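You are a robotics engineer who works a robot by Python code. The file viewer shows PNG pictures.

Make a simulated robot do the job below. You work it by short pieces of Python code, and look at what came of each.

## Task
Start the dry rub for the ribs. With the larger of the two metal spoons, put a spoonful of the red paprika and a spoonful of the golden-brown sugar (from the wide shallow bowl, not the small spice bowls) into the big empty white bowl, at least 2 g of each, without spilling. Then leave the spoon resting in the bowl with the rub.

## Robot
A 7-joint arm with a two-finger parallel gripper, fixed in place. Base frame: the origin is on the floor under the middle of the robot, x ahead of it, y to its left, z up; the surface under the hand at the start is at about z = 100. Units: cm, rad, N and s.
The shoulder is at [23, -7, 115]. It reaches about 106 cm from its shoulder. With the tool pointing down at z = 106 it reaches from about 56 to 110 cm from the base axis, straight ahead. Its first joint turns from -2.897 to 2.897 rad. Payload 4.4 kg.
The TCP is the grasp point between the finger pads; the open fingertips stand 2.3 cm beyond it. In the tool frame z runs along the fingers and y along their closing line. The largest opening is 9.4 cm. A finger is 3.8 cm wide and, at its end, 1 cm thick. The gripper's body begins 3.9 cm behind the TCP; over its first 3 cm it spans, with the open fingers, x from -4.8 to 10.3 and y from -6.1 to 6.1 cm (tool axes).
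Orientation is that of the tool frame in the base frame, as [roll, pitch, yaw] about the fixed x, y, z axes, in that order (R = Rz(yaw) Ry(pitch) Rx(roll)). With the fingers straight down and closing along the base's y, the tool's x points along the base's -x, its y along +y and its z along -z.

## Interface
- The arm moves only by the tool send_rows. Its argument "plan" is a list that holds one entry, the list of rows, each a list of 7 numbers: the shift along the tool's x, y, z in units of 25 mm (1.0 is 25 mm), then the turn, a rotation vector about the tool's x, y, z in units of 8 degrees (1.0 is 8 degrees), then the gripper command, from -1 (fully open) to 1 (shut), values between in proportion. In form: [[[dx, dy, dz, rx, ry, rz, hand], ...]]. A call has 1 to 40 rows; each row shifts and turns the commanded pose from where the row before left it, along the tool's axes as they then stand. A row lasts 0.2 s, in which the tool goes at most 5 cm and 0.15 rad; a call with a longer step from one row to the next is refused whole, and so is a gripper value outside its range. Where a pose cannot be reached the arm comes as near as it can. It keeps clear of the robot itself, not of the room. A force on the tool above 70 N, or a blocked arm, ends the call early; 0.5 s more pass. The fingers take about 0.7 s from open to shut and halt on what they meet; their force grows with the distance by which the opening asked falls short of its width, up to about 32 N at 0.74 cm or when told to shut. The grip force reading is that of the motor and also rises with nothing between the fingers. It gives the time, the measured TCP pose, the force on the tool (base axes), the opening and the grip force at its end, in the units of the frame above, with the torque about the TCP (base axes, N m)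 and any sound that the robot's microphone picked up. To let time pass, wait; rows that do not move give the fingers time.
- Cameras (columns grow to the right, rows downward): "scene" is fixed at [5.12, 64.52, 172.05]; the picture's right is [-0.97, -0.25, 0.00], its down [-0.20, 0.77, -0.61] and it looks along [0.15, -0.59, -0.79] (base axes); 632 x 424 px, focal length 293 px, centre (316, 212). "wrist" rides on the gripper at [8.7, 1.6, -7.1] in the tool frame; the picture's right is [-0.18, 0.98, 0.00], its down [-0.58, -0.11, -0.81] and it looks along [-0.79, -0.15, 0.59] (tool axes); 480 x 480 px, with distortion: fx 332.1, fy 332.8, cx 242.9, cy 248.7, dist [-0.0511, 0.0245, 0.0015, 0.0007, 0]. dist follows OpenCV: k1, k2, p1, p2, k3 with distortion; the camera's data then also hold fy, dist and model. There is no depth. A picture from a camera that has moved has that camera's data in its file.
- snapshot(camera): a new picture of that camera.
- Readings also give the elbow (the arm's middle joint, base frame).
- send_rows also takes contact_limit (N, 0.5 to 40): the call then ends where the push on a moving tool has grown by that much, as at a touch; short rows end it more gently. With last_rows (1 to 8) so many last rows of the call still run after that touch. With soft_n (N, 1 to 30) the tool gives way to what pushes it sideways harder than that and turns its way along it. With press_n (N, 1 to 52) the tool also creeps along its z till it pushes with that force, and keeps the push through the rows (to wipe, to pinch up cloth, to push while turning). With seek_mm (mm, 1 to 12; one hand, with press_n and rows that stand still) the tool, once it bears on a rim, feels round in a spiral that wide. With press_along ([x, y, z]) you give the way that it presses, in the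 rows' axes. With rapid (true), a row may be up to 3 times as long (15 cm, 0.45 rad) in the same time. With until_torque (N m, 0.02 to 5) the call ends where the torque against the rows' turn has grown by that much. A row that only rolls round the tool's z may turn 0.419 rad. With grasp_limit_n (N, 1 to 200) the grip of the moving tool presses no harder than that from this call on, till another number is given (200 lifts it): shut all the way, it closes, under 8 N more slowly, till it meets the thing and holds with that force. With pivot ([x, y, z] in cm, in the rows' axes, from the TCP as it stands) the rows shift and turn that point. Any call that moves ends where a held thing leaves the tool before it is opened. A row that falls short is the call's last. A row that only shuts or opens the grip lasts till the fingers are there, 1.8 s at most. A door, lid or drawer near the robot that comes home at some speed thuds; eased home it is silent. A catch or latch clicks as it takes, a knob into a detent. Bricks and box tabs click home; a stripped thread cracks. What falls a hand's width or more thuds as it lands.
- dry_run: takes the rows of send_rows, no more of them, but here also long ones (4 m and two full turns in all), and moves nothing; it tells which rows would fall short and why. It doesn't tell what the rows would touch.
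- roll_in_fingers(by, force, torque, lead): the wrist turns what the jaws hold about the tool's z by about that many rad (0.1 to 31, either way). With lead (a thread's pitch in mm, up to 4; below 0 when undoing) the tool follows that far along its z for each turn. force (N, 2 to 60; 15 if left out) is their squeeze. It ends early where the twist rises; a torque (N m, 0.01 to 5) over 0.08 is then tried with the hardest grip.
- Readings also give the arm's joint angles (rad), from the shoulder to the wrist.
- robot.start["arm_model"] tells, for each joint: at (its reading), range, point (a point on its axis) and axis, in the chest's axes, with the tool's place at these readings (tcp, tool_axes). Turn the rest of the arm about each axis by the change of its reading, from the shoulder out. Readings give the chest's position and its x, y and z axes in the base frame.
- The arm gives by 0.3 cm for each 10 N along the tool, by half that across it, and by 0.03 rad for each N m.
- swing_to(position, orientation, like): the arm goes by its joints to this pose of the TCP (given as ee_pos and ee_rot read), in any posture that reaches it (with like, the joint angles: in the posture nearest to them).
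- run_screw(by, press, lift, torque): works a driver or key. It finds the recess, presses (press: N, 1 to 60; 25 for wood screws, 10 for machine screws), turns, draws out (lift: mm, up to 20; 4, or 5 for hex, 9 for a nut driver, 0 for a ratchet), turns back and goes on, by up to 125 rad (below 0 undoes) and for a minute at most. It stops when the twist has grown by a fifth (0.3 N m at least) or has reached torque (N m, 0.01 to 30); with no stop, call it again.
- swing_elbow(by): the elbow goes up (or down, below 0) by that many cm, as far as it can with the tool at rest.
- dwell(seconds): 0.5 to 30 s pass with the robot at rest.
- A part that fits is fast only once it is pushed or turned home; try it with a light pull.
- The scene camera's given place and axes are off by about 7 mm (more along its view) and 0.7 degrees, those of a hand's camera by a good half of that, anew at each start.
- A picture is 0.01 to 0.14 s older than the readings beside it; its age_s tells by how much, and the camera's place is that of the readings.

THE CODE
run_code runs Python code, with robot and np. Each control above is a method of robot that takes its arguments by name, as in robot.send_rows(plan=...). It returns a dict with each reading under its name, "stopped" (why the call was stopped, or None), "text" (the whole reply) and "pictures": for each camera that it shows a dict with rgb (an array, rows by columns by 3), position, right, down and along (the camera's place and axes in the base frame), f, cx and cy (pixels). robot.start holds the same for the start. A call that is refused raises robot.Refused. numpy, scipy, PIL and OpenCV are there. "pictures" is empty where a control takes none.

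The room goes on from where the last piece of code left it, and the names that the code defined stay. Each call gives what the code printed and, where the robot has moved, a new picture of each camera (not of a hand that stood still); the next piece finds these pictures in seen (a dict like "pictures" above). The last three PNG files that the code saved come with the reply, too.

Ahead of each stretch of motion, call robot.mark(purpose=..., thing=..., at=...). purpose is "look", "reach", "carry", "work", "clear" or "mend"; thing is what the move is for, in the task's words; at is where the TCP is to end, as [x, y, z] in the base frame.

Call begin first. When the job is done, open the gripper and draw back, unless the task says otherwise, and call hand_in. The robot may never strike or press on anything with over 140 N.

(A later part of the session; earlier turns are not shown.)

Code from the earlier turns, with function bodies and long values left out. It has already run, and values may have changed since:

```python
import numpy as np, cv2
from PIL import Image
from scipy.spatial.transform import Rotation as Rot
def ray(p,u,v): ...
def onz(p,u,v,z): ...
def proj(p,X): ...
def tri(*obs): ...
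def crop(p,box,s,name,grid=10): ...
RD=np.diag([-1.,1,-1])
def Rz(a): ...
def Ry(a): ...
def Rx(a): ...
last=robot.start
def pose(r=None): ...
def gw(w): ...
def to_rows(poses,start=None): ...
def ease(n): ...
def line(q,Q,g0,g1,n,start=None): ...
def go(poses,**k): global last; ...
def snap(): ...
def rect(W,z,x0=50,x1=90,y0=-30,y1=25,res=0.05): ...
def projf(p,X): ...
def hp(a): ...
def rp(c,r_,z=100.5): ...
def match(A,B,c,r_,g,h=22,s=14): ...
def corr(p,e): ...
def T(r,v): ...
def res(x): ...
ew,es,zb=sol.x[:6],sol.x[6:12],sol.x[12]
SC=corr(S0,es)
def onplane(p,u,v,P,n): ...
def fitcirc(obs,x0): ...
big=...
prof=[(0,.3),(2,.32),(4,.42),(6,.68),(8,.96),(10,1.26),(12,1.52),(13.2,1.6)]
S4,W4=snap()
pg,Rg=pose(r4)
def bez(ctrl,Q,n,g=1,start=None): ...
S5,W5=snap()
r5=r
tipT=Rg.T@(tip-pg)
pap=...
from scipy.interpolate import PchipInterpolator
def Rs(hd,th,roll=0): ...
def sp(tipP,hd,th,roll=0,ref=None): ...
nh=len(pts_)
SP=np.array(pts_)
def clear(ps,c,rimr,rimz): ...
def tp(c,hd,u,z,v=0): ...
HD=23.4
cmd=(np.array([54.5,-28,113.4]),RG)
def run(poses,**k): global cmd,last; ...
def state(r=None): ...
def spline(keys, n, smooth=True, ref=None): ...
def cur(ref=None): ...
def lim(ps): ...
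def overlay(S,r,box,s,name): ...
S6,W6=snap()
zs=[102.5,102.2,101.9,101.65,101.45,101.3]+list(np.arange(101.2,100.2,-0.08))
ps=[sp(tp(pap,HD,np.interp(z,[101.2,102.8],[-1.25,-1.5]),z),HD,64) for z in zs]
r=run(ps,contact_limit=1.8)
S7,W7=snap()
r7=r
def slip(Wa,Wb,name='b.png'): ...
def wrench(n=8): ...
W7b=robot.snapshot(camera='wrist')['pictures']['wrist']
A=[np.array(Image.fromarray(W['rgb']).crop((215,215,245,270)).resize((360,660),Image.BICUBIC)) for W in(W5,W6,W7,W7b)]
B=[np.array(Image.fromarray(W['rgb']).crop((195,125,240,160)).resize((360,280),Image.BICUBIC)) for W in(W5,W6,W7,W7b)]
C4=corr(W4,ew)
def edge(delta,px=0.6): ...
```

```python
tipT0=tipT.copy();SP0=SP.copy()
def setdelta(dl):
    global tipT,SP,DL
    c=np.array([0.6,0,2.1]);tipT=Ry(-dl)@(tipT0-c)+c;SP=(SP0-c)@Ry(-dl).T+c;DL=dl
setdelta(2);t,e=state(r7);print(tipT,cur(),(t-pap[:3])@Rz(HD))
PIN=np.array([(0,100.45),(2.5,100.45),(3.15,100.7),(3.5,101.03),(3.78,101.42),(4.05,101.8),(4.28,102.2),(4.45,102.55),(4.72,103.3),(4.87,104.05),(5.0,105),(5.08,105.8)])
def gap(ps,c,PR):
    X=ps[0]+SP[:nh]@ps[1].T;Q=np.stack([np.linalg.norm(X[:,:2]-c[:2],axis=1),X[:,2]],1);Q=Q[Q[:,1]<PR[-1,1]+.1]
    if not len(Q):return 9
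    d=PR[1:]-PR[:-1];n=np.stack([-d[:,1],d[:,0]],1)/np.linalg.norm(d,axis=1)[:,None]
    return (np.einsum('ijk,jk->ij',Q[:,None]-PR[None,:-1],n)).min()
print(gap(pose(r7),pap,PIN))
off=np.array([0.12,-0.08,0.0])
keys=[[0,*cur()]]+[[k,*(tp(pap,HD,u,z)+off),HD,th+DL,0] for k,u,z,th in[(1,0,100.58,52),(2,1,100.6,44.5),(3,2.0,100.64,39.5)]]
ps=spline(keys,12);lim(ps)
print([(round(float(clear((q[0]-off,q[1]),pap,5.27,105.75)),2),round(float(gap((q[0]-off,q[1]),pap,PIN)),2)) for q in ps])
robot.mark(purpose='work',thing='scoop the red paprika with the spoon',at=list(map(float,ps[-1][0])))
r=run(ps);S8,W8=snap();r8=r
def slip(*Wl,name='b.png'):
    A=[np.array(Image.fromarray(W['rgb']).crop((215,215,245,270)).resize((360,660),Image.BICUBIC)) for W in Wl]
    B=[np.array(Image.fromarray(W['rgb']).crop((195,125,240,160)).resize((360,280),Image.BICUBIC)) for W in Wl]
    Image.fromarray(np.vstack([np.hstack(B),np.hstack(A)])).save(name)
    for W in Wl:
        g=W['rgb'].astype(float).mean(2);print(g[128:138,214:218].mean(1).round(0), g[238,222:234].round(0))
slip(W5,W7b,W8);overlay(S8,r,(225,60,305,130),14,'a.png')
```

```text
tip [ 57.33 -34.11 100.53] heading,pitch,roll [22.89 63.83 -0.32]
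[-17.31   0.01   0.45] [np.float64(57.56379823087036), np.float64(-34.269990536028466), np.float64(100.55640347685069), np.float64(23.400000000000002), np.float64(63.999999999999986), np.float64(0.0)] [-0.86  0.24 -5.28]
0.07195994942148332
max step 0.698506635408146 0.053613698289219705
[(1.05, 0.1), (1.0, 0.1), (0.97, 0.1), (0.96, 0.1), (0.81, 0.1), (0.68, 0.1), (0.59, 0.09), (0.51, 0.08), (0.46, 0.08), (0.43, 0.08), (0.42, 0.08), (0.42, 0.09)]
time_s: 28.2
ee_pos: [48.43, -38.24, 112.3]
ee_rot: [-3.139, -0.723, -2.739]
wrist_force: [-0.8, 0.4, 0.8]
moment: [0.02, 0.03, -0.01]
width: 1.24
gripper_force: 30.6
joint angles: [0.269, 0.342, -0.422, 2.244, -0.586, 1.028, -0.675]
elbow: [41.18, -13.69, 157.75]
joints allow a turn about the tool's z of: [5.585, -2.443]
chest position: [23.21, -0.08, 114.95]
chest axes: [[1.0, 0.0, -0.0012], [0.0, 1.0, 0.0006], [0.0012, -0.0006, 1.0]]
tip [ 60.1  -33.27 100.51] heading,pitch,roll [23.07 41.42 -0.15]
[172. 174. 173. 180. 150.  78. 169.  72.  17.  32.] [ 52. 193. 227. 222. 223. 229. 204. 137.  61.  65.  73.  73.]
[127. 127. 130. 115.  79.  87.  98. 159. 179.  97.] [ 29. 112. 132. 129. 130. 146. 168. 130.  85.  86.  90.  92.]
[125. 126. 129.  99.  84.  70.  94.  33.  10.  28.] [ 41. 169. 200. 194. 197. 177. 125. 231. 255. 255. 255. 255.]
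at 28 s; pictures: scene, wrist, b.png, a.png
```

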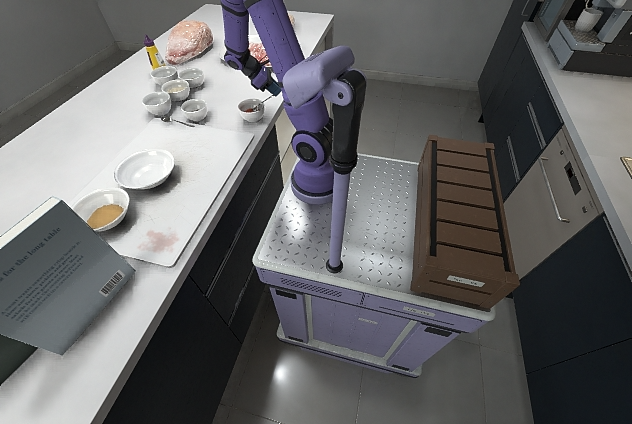

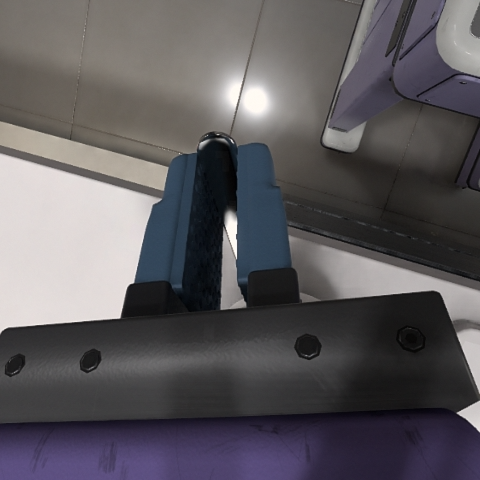

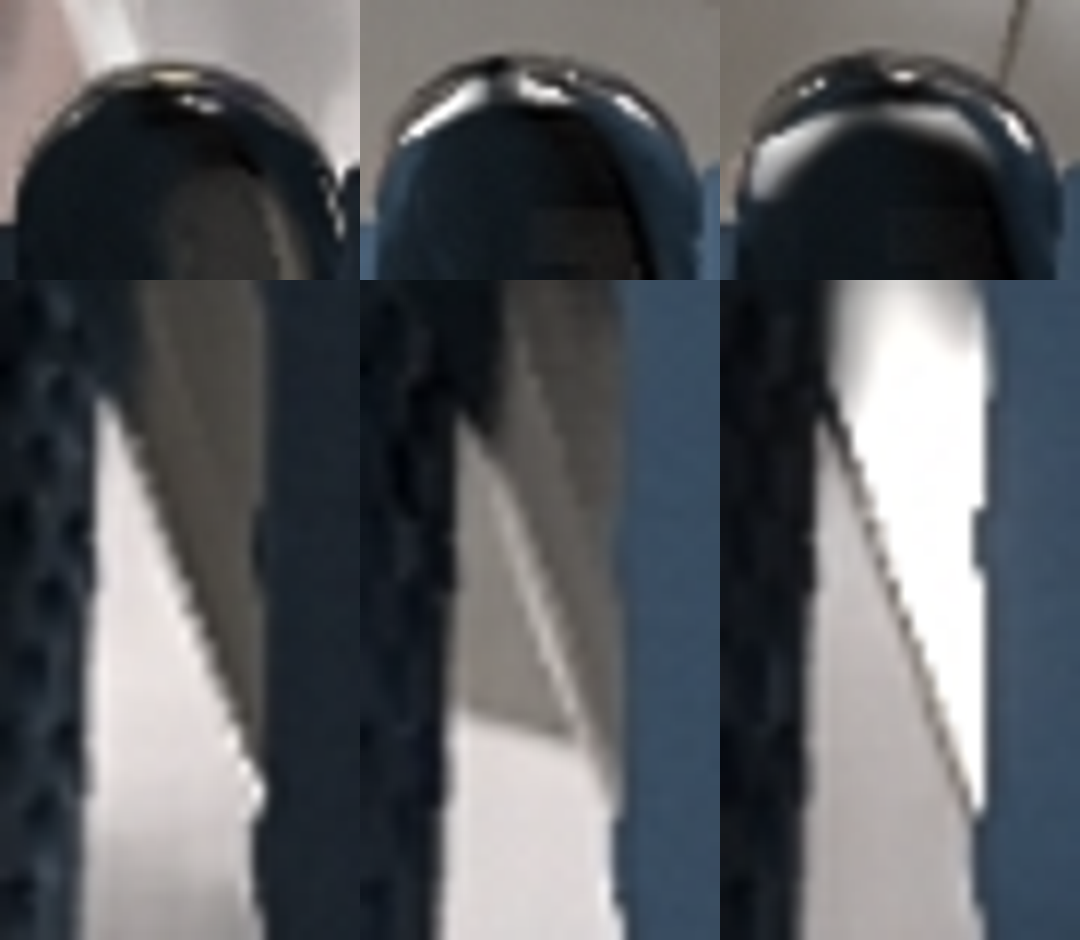

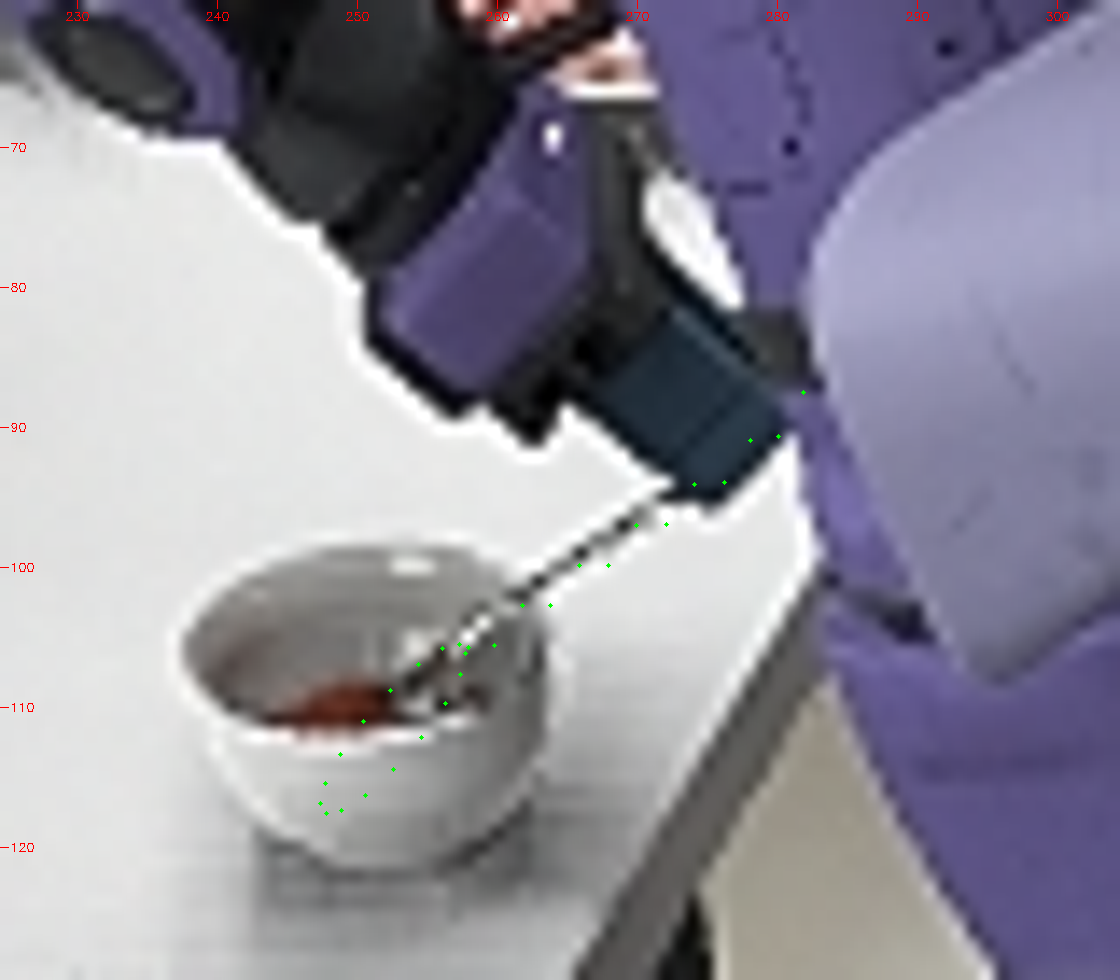

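```python
setdelta(2.4)
off=np.array([0.08,-0.02,0.13])
keys=[[0,*cur()]]+[[k,*(tp(pap,HD,u,z)+off),HD,th+DL,0] for k,u,z,th in[(1,2.7,100.8,36.5),(2,3.25,101.12,33),(3,3.72,101.65,29.5),(4,4.12,102.35,25),(5,4.42,103.15,20),(6,4.58,104.1,14.5),(7,4.58,105.1,9),(8,4.3,106.3,3.5),(9.5,3.5,108.2,-4)]]
ps=spline(keys,24);lim(ps)
print([(round(float(clear((q[0]-off,q[1]),pap,5.27,105.75)),2),round(float(gap((q[0]-off,q[1]),pap,PIN)),2)) for q in ps])
robot.mark(purpose='work',thing='scoop the red paprika with the spoon',at=list(map(float,ps[-1][0])))
r=run(ps);S9,W9=snap();r9=r
slip(W5,W8,W9);crop(S9,(225,80,295,130),16,'a.png');overlay(S9,r,(225,80,295,130),16,'c.png')
```

```text
max step 0.4437448944681683 0.0567263168386712
[(0.38, 0.06), (0.4, 0.08), (0.42, 0.11), (0.43, 0.16), (0.44, 0.24), (0.42, 0.26), (0.4, 0.24), (0.42, 0.2), (0.47, 0.18), (0.49, 0.19), (0.49, 0.21), (0.48, 0.22), (0.47, 0.25), (0.48, 0.28), (0.48, 0.36), (0.53, 0.43), (0.65, 0.6), (0.81, 1.38), (0.98, 2.49), (1.15, 9.0), (1.32, 9.0), (-1.0, 9.0), (-1.0, 9.0), (-1.0, 9.0)]
time_s: 33.3
ee_pos: [45.49, -39.42, 108.08]
ee_rot: [-3.139, 0.026, -2.734]
wrist_force: [0.5, 0.8, -0.3]
moment: [-0.01, 0.02, 0.0]
width: 1.24
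gripper_force: 30.8
joint angles: [0.796, 0.232, -0.197, 2.384, 0.141, 0.525, -1.517]
elbow: [32.92, -17.94, 159.27]
joints allow a turn about the tool's z of: [5.585, -2.793]
chest position: [23.2, -0.09, 114.96]
chest axes: [[1.0, 0.0, -0.001], [0.0, 1.0, 0.0007], [0.001, -0.0007, 1.0]]
tip [ 61.37 -32.56 108.21] heading,pitch,roll [23.35 -1.49 -0.15]
[172. 174. 173. 180. 150.  78. 169.  72.  17.  32.] [ 52. 193. 227. 222. 223. 229. 204. 137.  61.  65.  73.  73.]
[125. 126. 129.  99.  84.  70.  94.  33.  10.  28.] [ 41. 169. 200. 194. 197. 177. 125. 231. 255. 255. 255. 255.]
[85. 98. 97. 97. 98. 98. 98. 96. 72. 71.] [ 47. 125. 143. 139. 136. 135. 135. 129. 138. 214.  80.  62.]
at 34 s; pictures: scene, wrist, b.png, a.png, c.png
```

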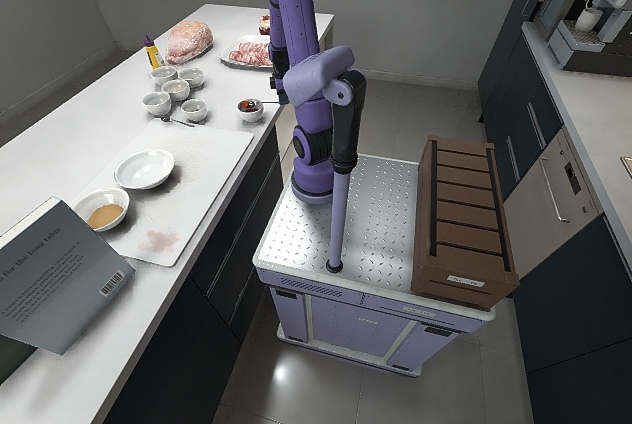

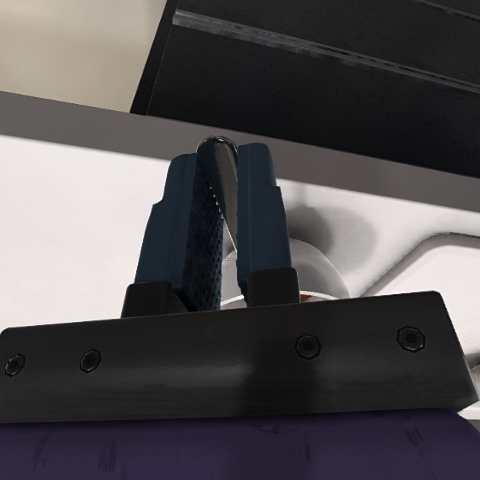

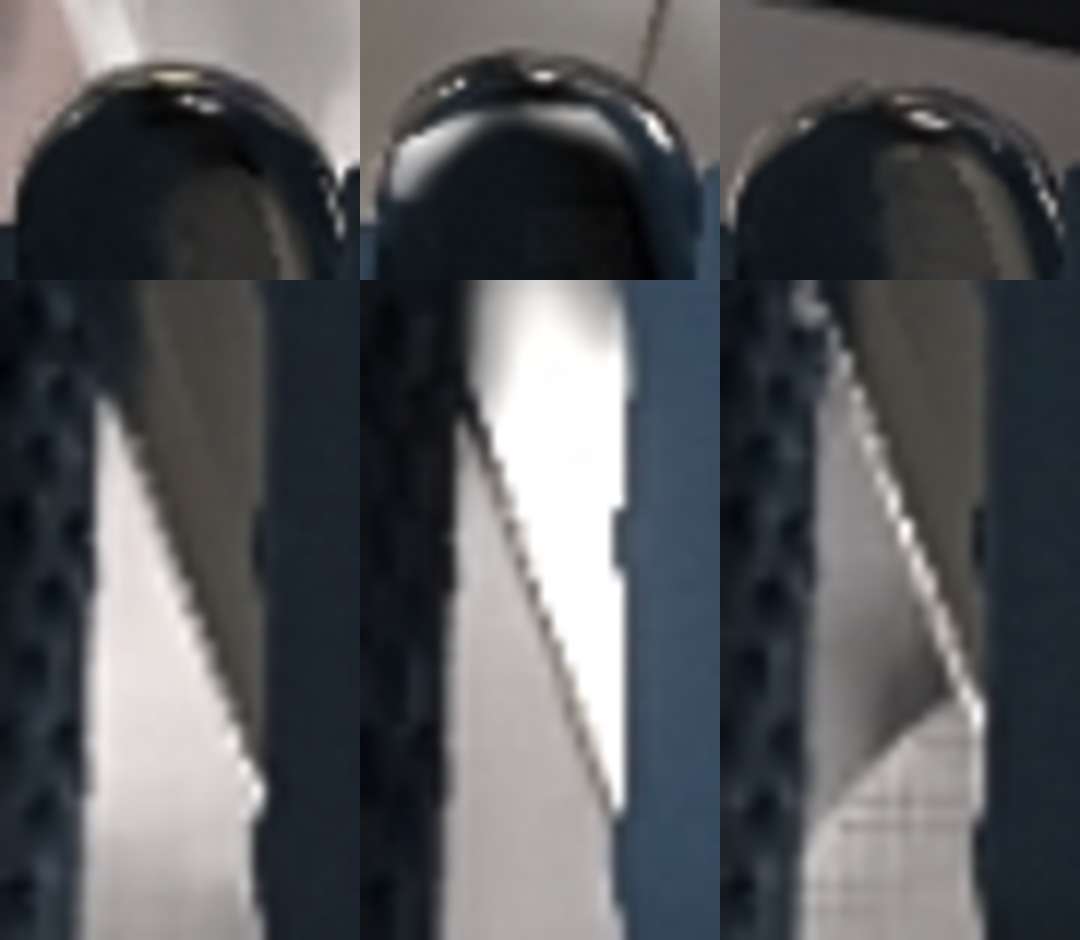

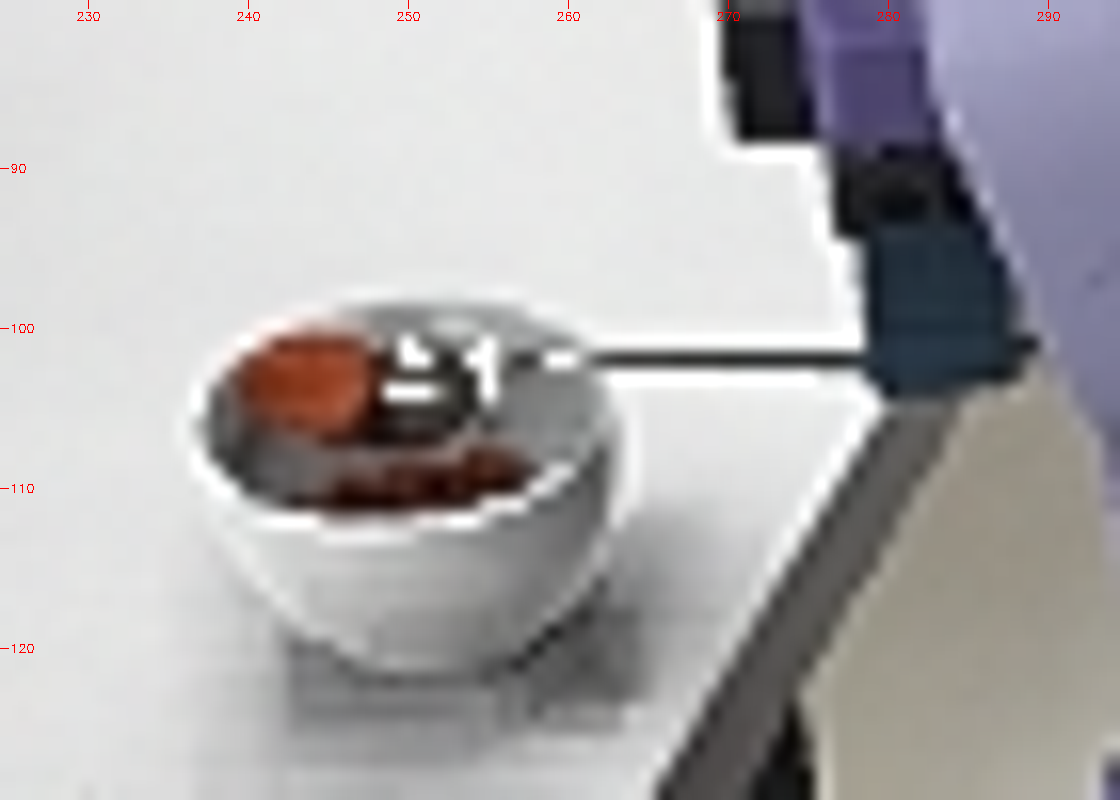

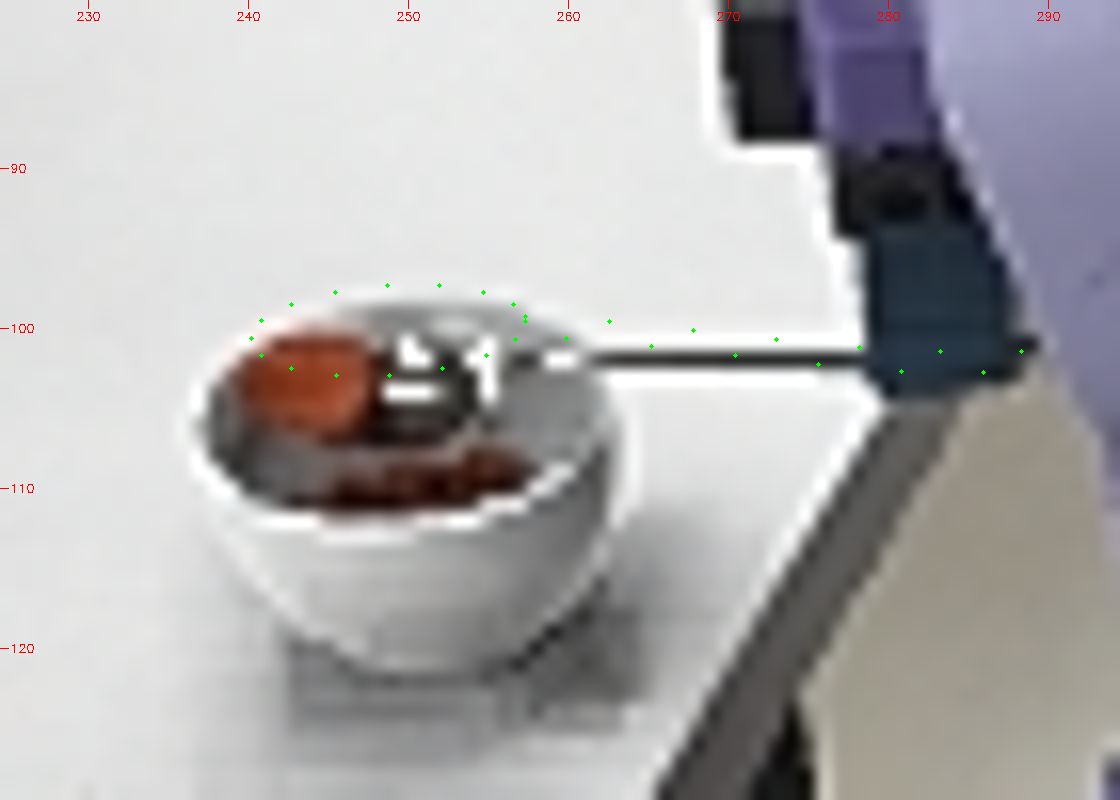

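```python
def avg(cam,n=6):
    L=[robot.snapshot(camera=cam)['pictures'][cam] for i in range(n)];q=dict(L[-1]);q['rgb']=np.mean([l['rgb'] for l in L],0).round().astype(np.uint8);return q
S9=avg('scene',3);W9b=avg('wrist',2)
slip(W5,W9,W9b)
def handle_v(S,us,v0):
    g=S['rgb'].astype(float).mean(2);o=[]
    for u in us:
        col=g[v0-3:v0+4,u];w=np.clip(np.median(col)-col,0,None);o.append((w*np.arange(v0-3,v0+4)).sum()/w.sum())
    return np.array(o)
def hpred(r,dl,us):
    s=np.linspace(0,13.2,50);P=np.stack([2.7-s,0*s,2.33-np.interp(s,*np.array(prof).T)],1);P=np.vstack([P,tipT0]);c=np.array([.6,0,2.1]);P=(P-c)@Ry(-dl).T+c
    p,R=pose(r);uv=projf(SC,p+P@R.T);return np.interp(us,uv[-2::-1,0],uv[-2::-1,1]),uv[-1]
us=[222,224,230,235];print(handle_v(S5,us,101),hpred(r5,0,us))
us=[264,268,272,277];print(handle_v(S9,us,102));
for dl in(0,-2,-3,-4,-5):print(dl,hpred(r9,dl,us))
print(projf(SC,[T(r5,[x,1.5,2.25]) for x in(-1.9,1.9)]),projf(SC,[T(r9,[x,1.5,2.25]) for x in(-1.9,1.9)]))
crop(S9,(230,90,270,120),28,'a.png');crop(W9b,(190,190,380,320),6,'c.png',20)
```

```text
[172. 174. 173. 180. 150.  78. 169.  72.  17.  32.] [ 52. 193. 227. 222. 223. 229. 204. 137.  61.  65.  73.  73.]
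[85. 98. 97. 97. 98. 98. 98. 96. 72. 71.] [ 47. 125. 143. 139. 136. 135. 135. 129. 138. 214.  80.  62.]
[77. 89. 88. 88. 89. 88. 89. 87. 66. 65.] [ 43. 114. 130. 126. 125. 124. 121. 116. 127. 198.  72.  56.]
[100.95 100.97 100.96 100.97] (array([101.53, 101.48, 101.59, 101.8 ]), array([203.14, 104.08]))
[101.91 102.02 101.97 102.23]
0 (array([100.73, 101.  , 101.28, 101.6 ]), array([240.39, 102.39]))
-2 (array([101.41, 101.55, 101.7 , 101.85]), array([240.6 , 103.81]))
-3 (array([101.74, 101.82, 101.91, 101.98]), array([240.73, 104.51]))
-4 (array([102.08, 102.09, 102.12, 102.11]), array([240.87, 105.22]))
-5 (array([102.42, 102.37, 102.33, 102.24]), array([241.02, 105.92]))
[[245.66 105.31]
 [255.8  104.38]] [[279.24 104.62]
 [288.5  104.03]]
at 34 s; pictures: b.png, a.png, c.png
```

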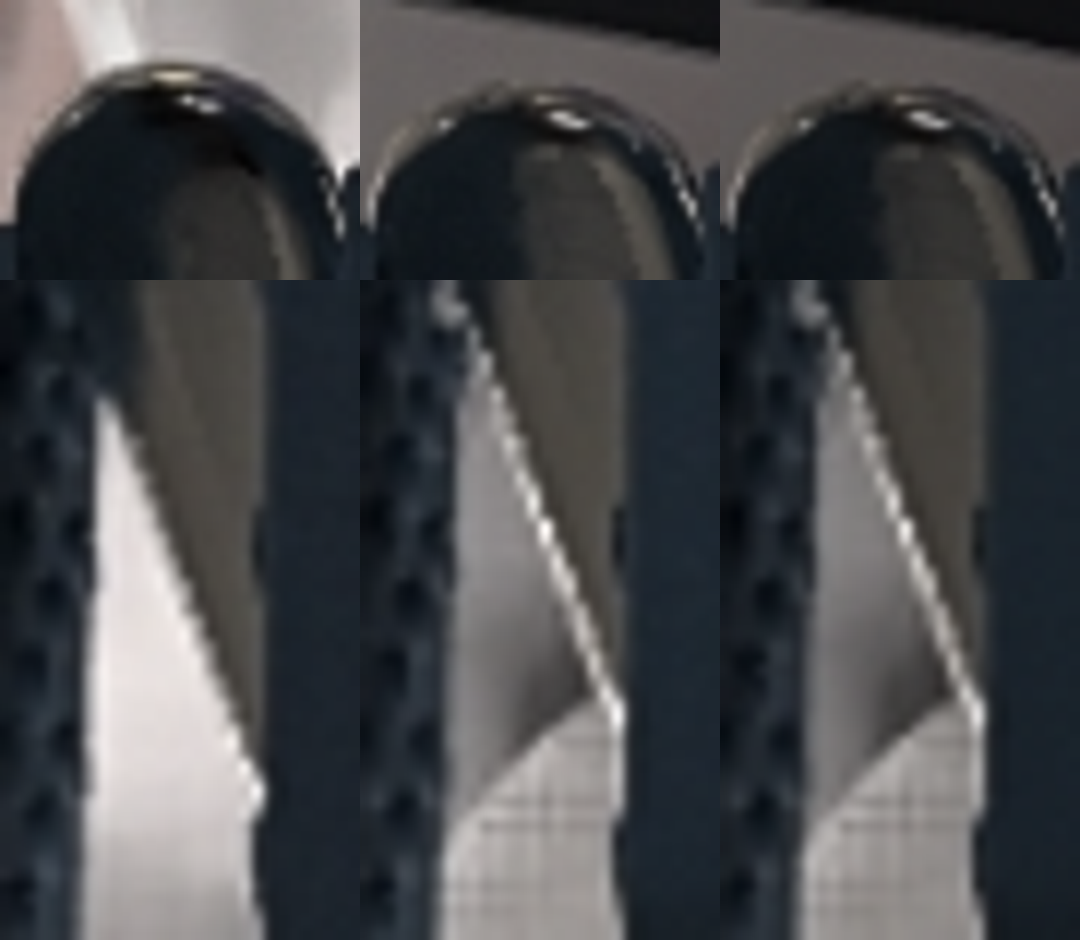

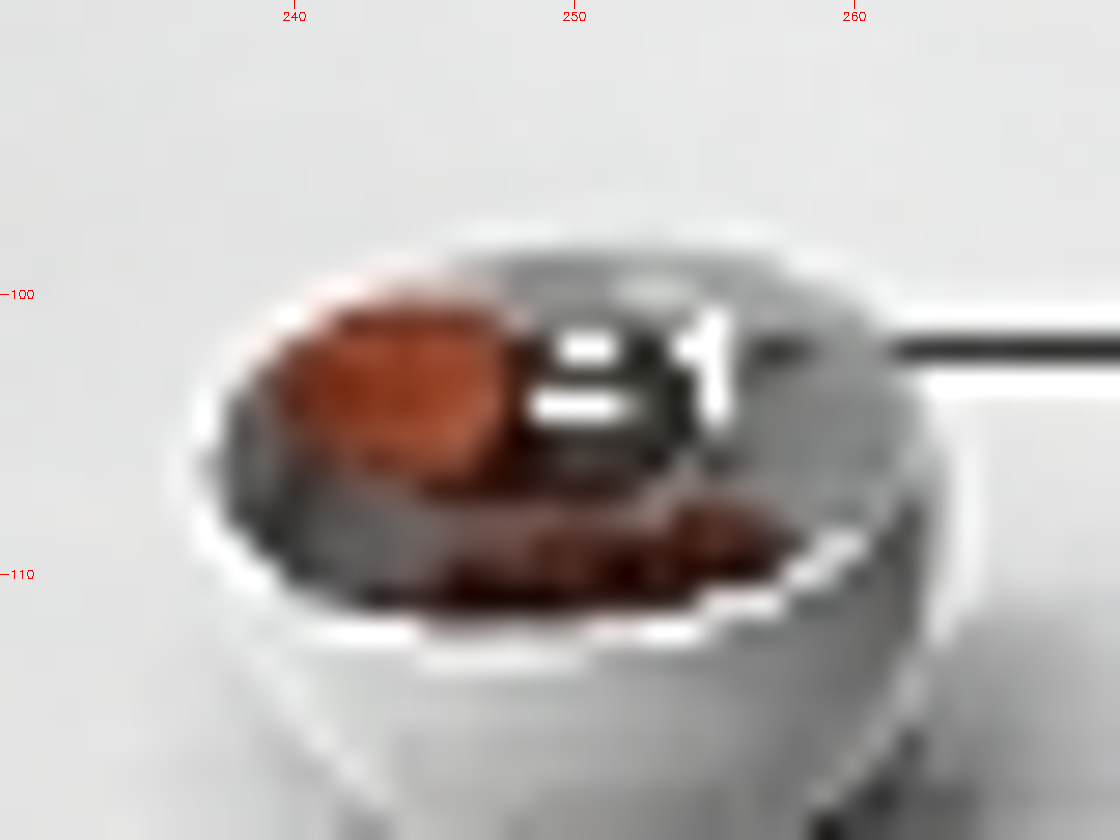

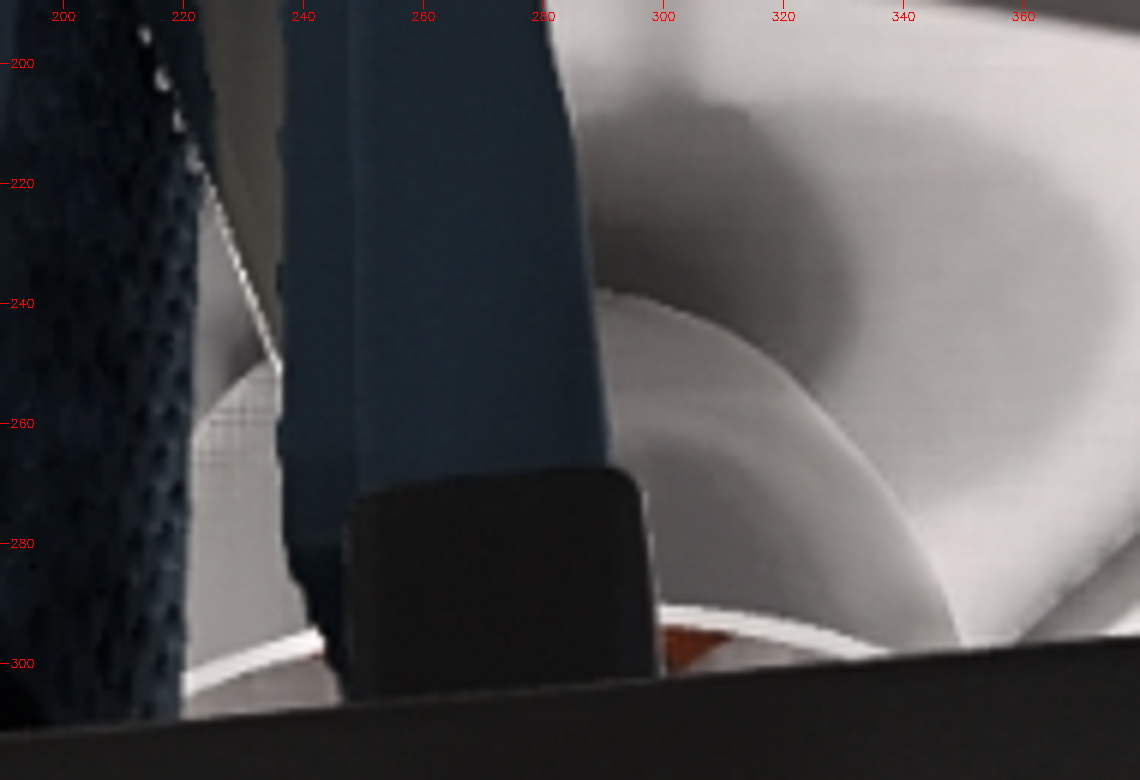

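```python
setdelta(-4.5);print(cur())
c0=cur()
ps=spline([[0,*c0],[1,*tp(pap,HD,2.6,112.3),HD,-17,0]],10);lim(ps)
robot.mark(purpose='carry',thing='the spoonful of paprika',at=list(map(float,ps[-1][0])))
r=run(ps);S10,W10=snap();r10=r
slip(W5,W9,W10);crop(S10,(225,75,295,125),16,'a.png');overlay(S10,r,(225,75,295,125),16,'c.png')
```

```text
[np.float64(61.63788375949292), np.float64(-32.561595387352256), np.float64(106.17039793059162), np.float64(23.400000000000002), np.float64(-1.6000000000000023), np.float64(-1.5902773407317584e-15)]
max step 0.2656433849189307 0.03977954431145476
time_s: 35.8
ee_pos: [44.44, -39.81, 109.54]
ee_rot: [3.141, 0.3, -2.737]
wrist_force: [-0.7, 0.3, -0.8]
moment: [-0.02, 0.01, 0.02]
width: 1.24
gripper_force: 30.1
joint angles: [1.063, 0.206, -0.068, 2.395, 0.574, 0.607, -2.023]
elbow: [29.64, -19.02, 159.72]
joints allow a turn about the tool's z of: [5.585, -1.047]
chest position: [23.19, -0.1, 114.96]
chest axes: [[1.0, 0.0, -0.001], [0.0, 1.0, 0.0008], [0.001, -0.0008, 1.0]]
tip [ 60.38 -32.98 112.3 ] heading,pitch,roll [ 23.18 -17.19   0.03]
[172. 174. 173. 180. 150.  78. 169.  72.  17.  32.] [ 52. 193. 227. 222. 223. 229. 204. 137.  61.  65.  73.  73.]
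[85. 98. 97. 97. 98. 98. 98. 96. 72. 71.] [ 47. 125. 143. 139. 136. 135. 135. 129. 138. 214.  80.  62.]
[202. 202. 203. 203. 201. 203. 207.  97.  80.  75.] [ 51. 133. 154. 148. 146. 143. 140. 136. 135. 195.  75.  70.]
at 36 s; pictures: scene, wrist, b.png, a.png, c.png
```

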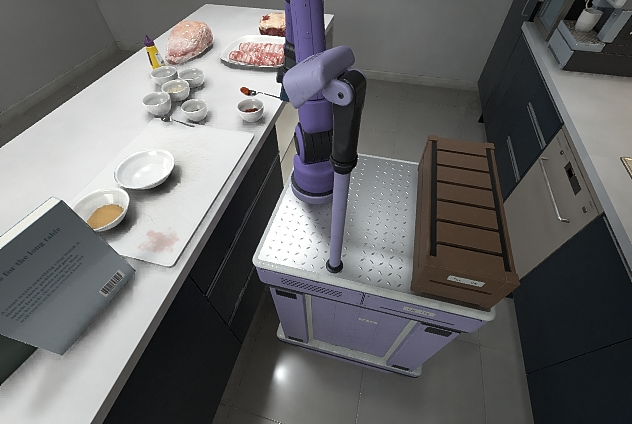

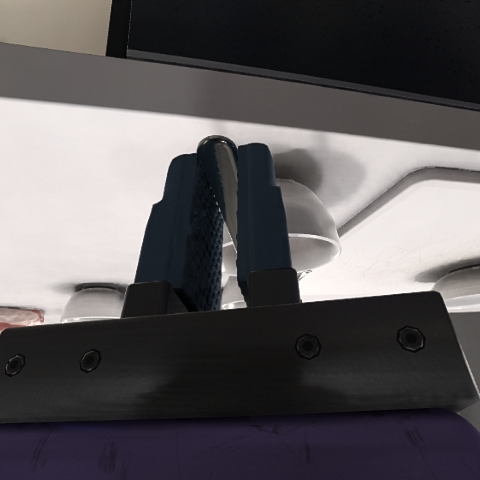

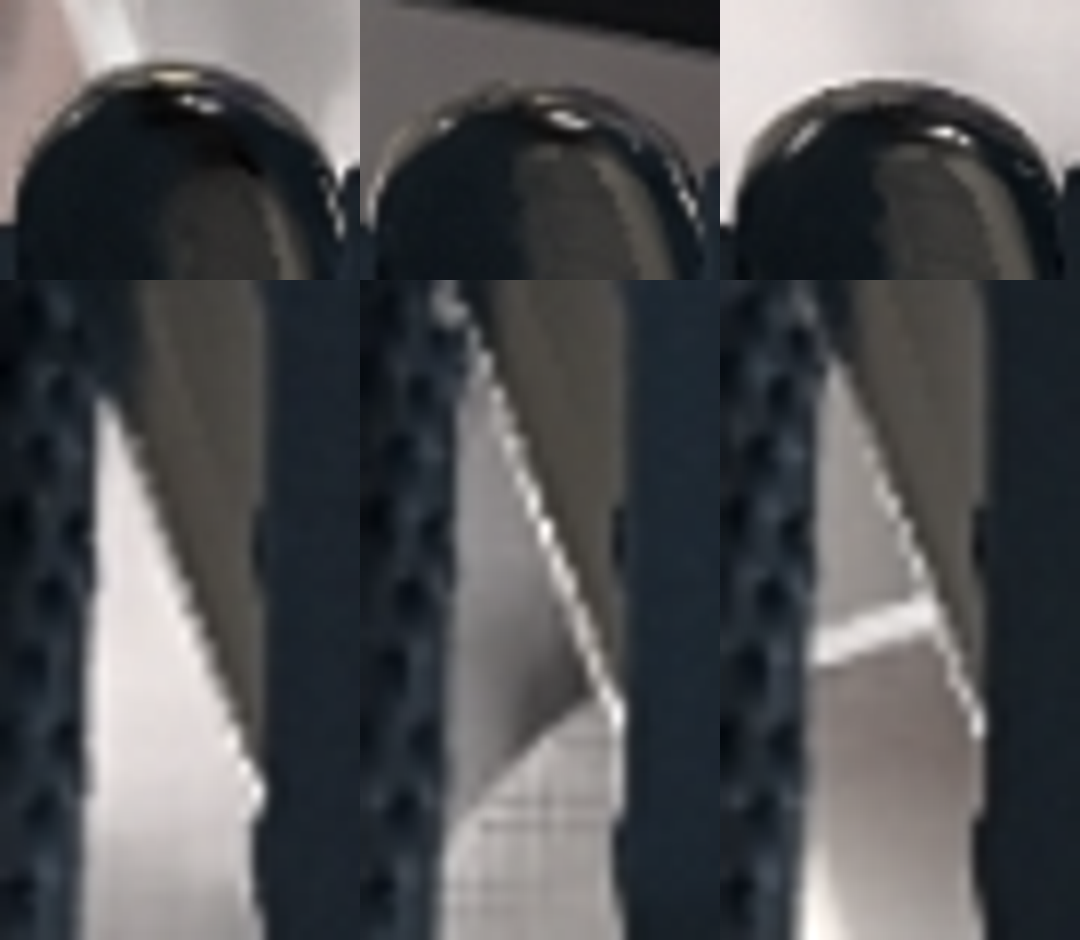

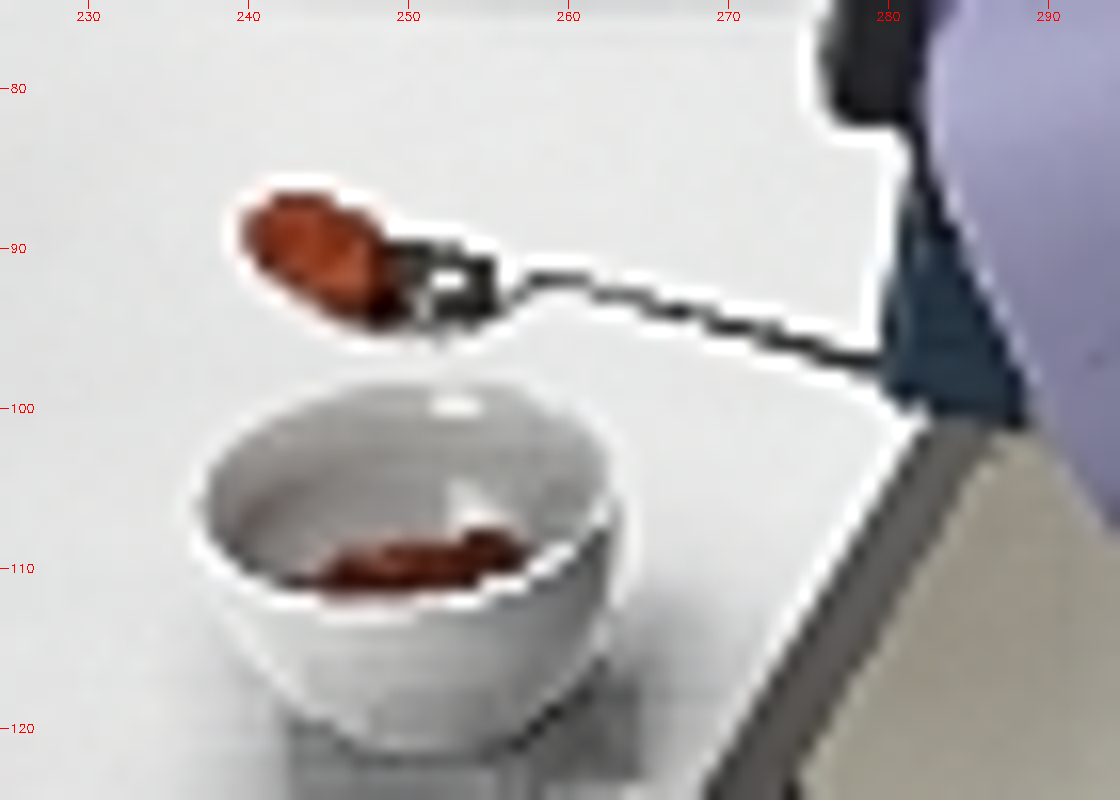

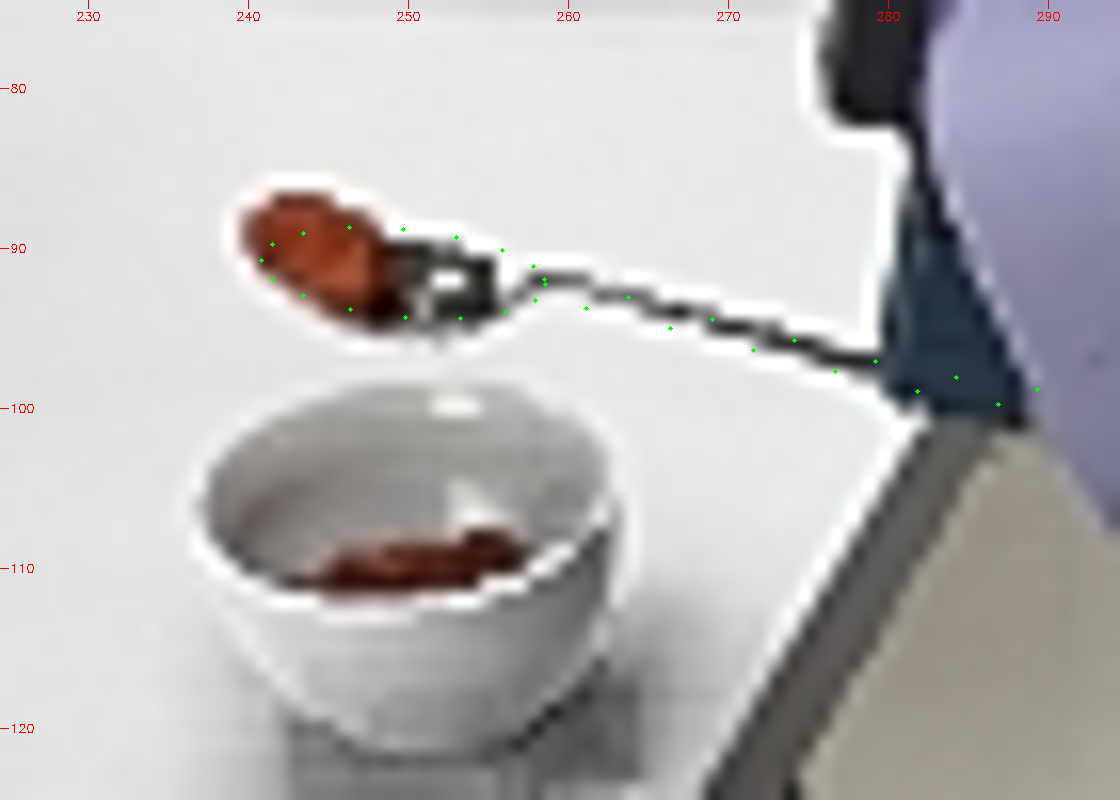

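```python
e=sp(tp(big,HD,1.3,112,0.4),HD,-12)
ps=bez([[57,-36,112.5],[61,-20,112],e[0]],e[1],28);lim(ps)
print(np.array([q[0] for q in ps])[::3])
dump=[sp(tp(big,HD,1.2,107,0.5),HD,20,0),sp(tp(big,HD,1,104.5,0.7),HD,38,30),sp(tp(big,HD,1,104,0.7),HD,50,110)]
d=robot.dry_run(plan=[to_rows(ps+dump,cmd)])['text'];print(d)
if 'every row is in reach' in d:
    robot.mark(purpose='carry',thing='the spoonful of paprika, to the big white bowl',at=list(map(float,ps[-1][0])))
    r=run(ps);S11,W11=snap();r11=r
    slip(W5,W10,W11);crop(S11,(105,110,215,200),11,'a.png');overlay(S11,r,(115,125,195,175),15,'c.png')
```

```text
max step 2.7947407690264043 0.0048472626514333055
[[ 44.58 -39.77 109.57]
 [ 46.45 -39.07 110.  ]
 [ 49.72 -37.15 110.68]
 [ 53.4  -33.49 111.32]
 [ 56.7  -27.85 111.68]
 [ 59.23 -20.53 111.73]
 [ 60.94 -12.37 111.52]
 [ 61.96  -4.67 111.2 ]
 [ 62.48   1.05 110.93]
 [ 62.65   3.26 110.82]]
every row is in reach
time_s: 42.0
ee_pos: [62.65, 3.46, 110.72]
ee_rot: [-3.14, 0.206, -2.736]
wrist_force: [0.5, -0.4, -0.7]
moment: [-0.05, 0.07, -0.02]
width: 1.23
gripper_force: 30.4
joint angles: [-0.037, 0.154, 0.225, 2.412, -0.016, 0.375, -0.136]
elbow: [34.04, -5.63, 160.68]
joints allow a turn about the tool's z of: [4.363, -4.014]
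chest position: [23.2, -0.07, 114.89]
chest axes: [[1.0, 0.0, -0.0012], [0.0, 1.0, 0.0001], [0.0012, -0.0001, 1.0]]
tip [ 78.75  10.37 111.84] heading,pitch,roll [ 23.24 -11.8   -0.09]
[172. 174. 173. 180. 150.  78. 169.  72.  17.  32.] [ 52. 193. 227. 222. 223. 229. 204. 137.  61.  65.  73.  73.]
[202. 202. 203. 203. 201. 203. 207.  97.  80.  75.] [ 51. 133. 154. 148. 146. 143. 140. 136. 135. 195.  75.  70.]
[222. 221. 219. 214. 213. 213. 214. 192. 178.  64.] [ 60. 222. 245. 238. 240. 242. 242. 245. 250. 200.  78.  66.]
at 42 s; pictures: scene, wrist, b.png, a.png, c.png
```

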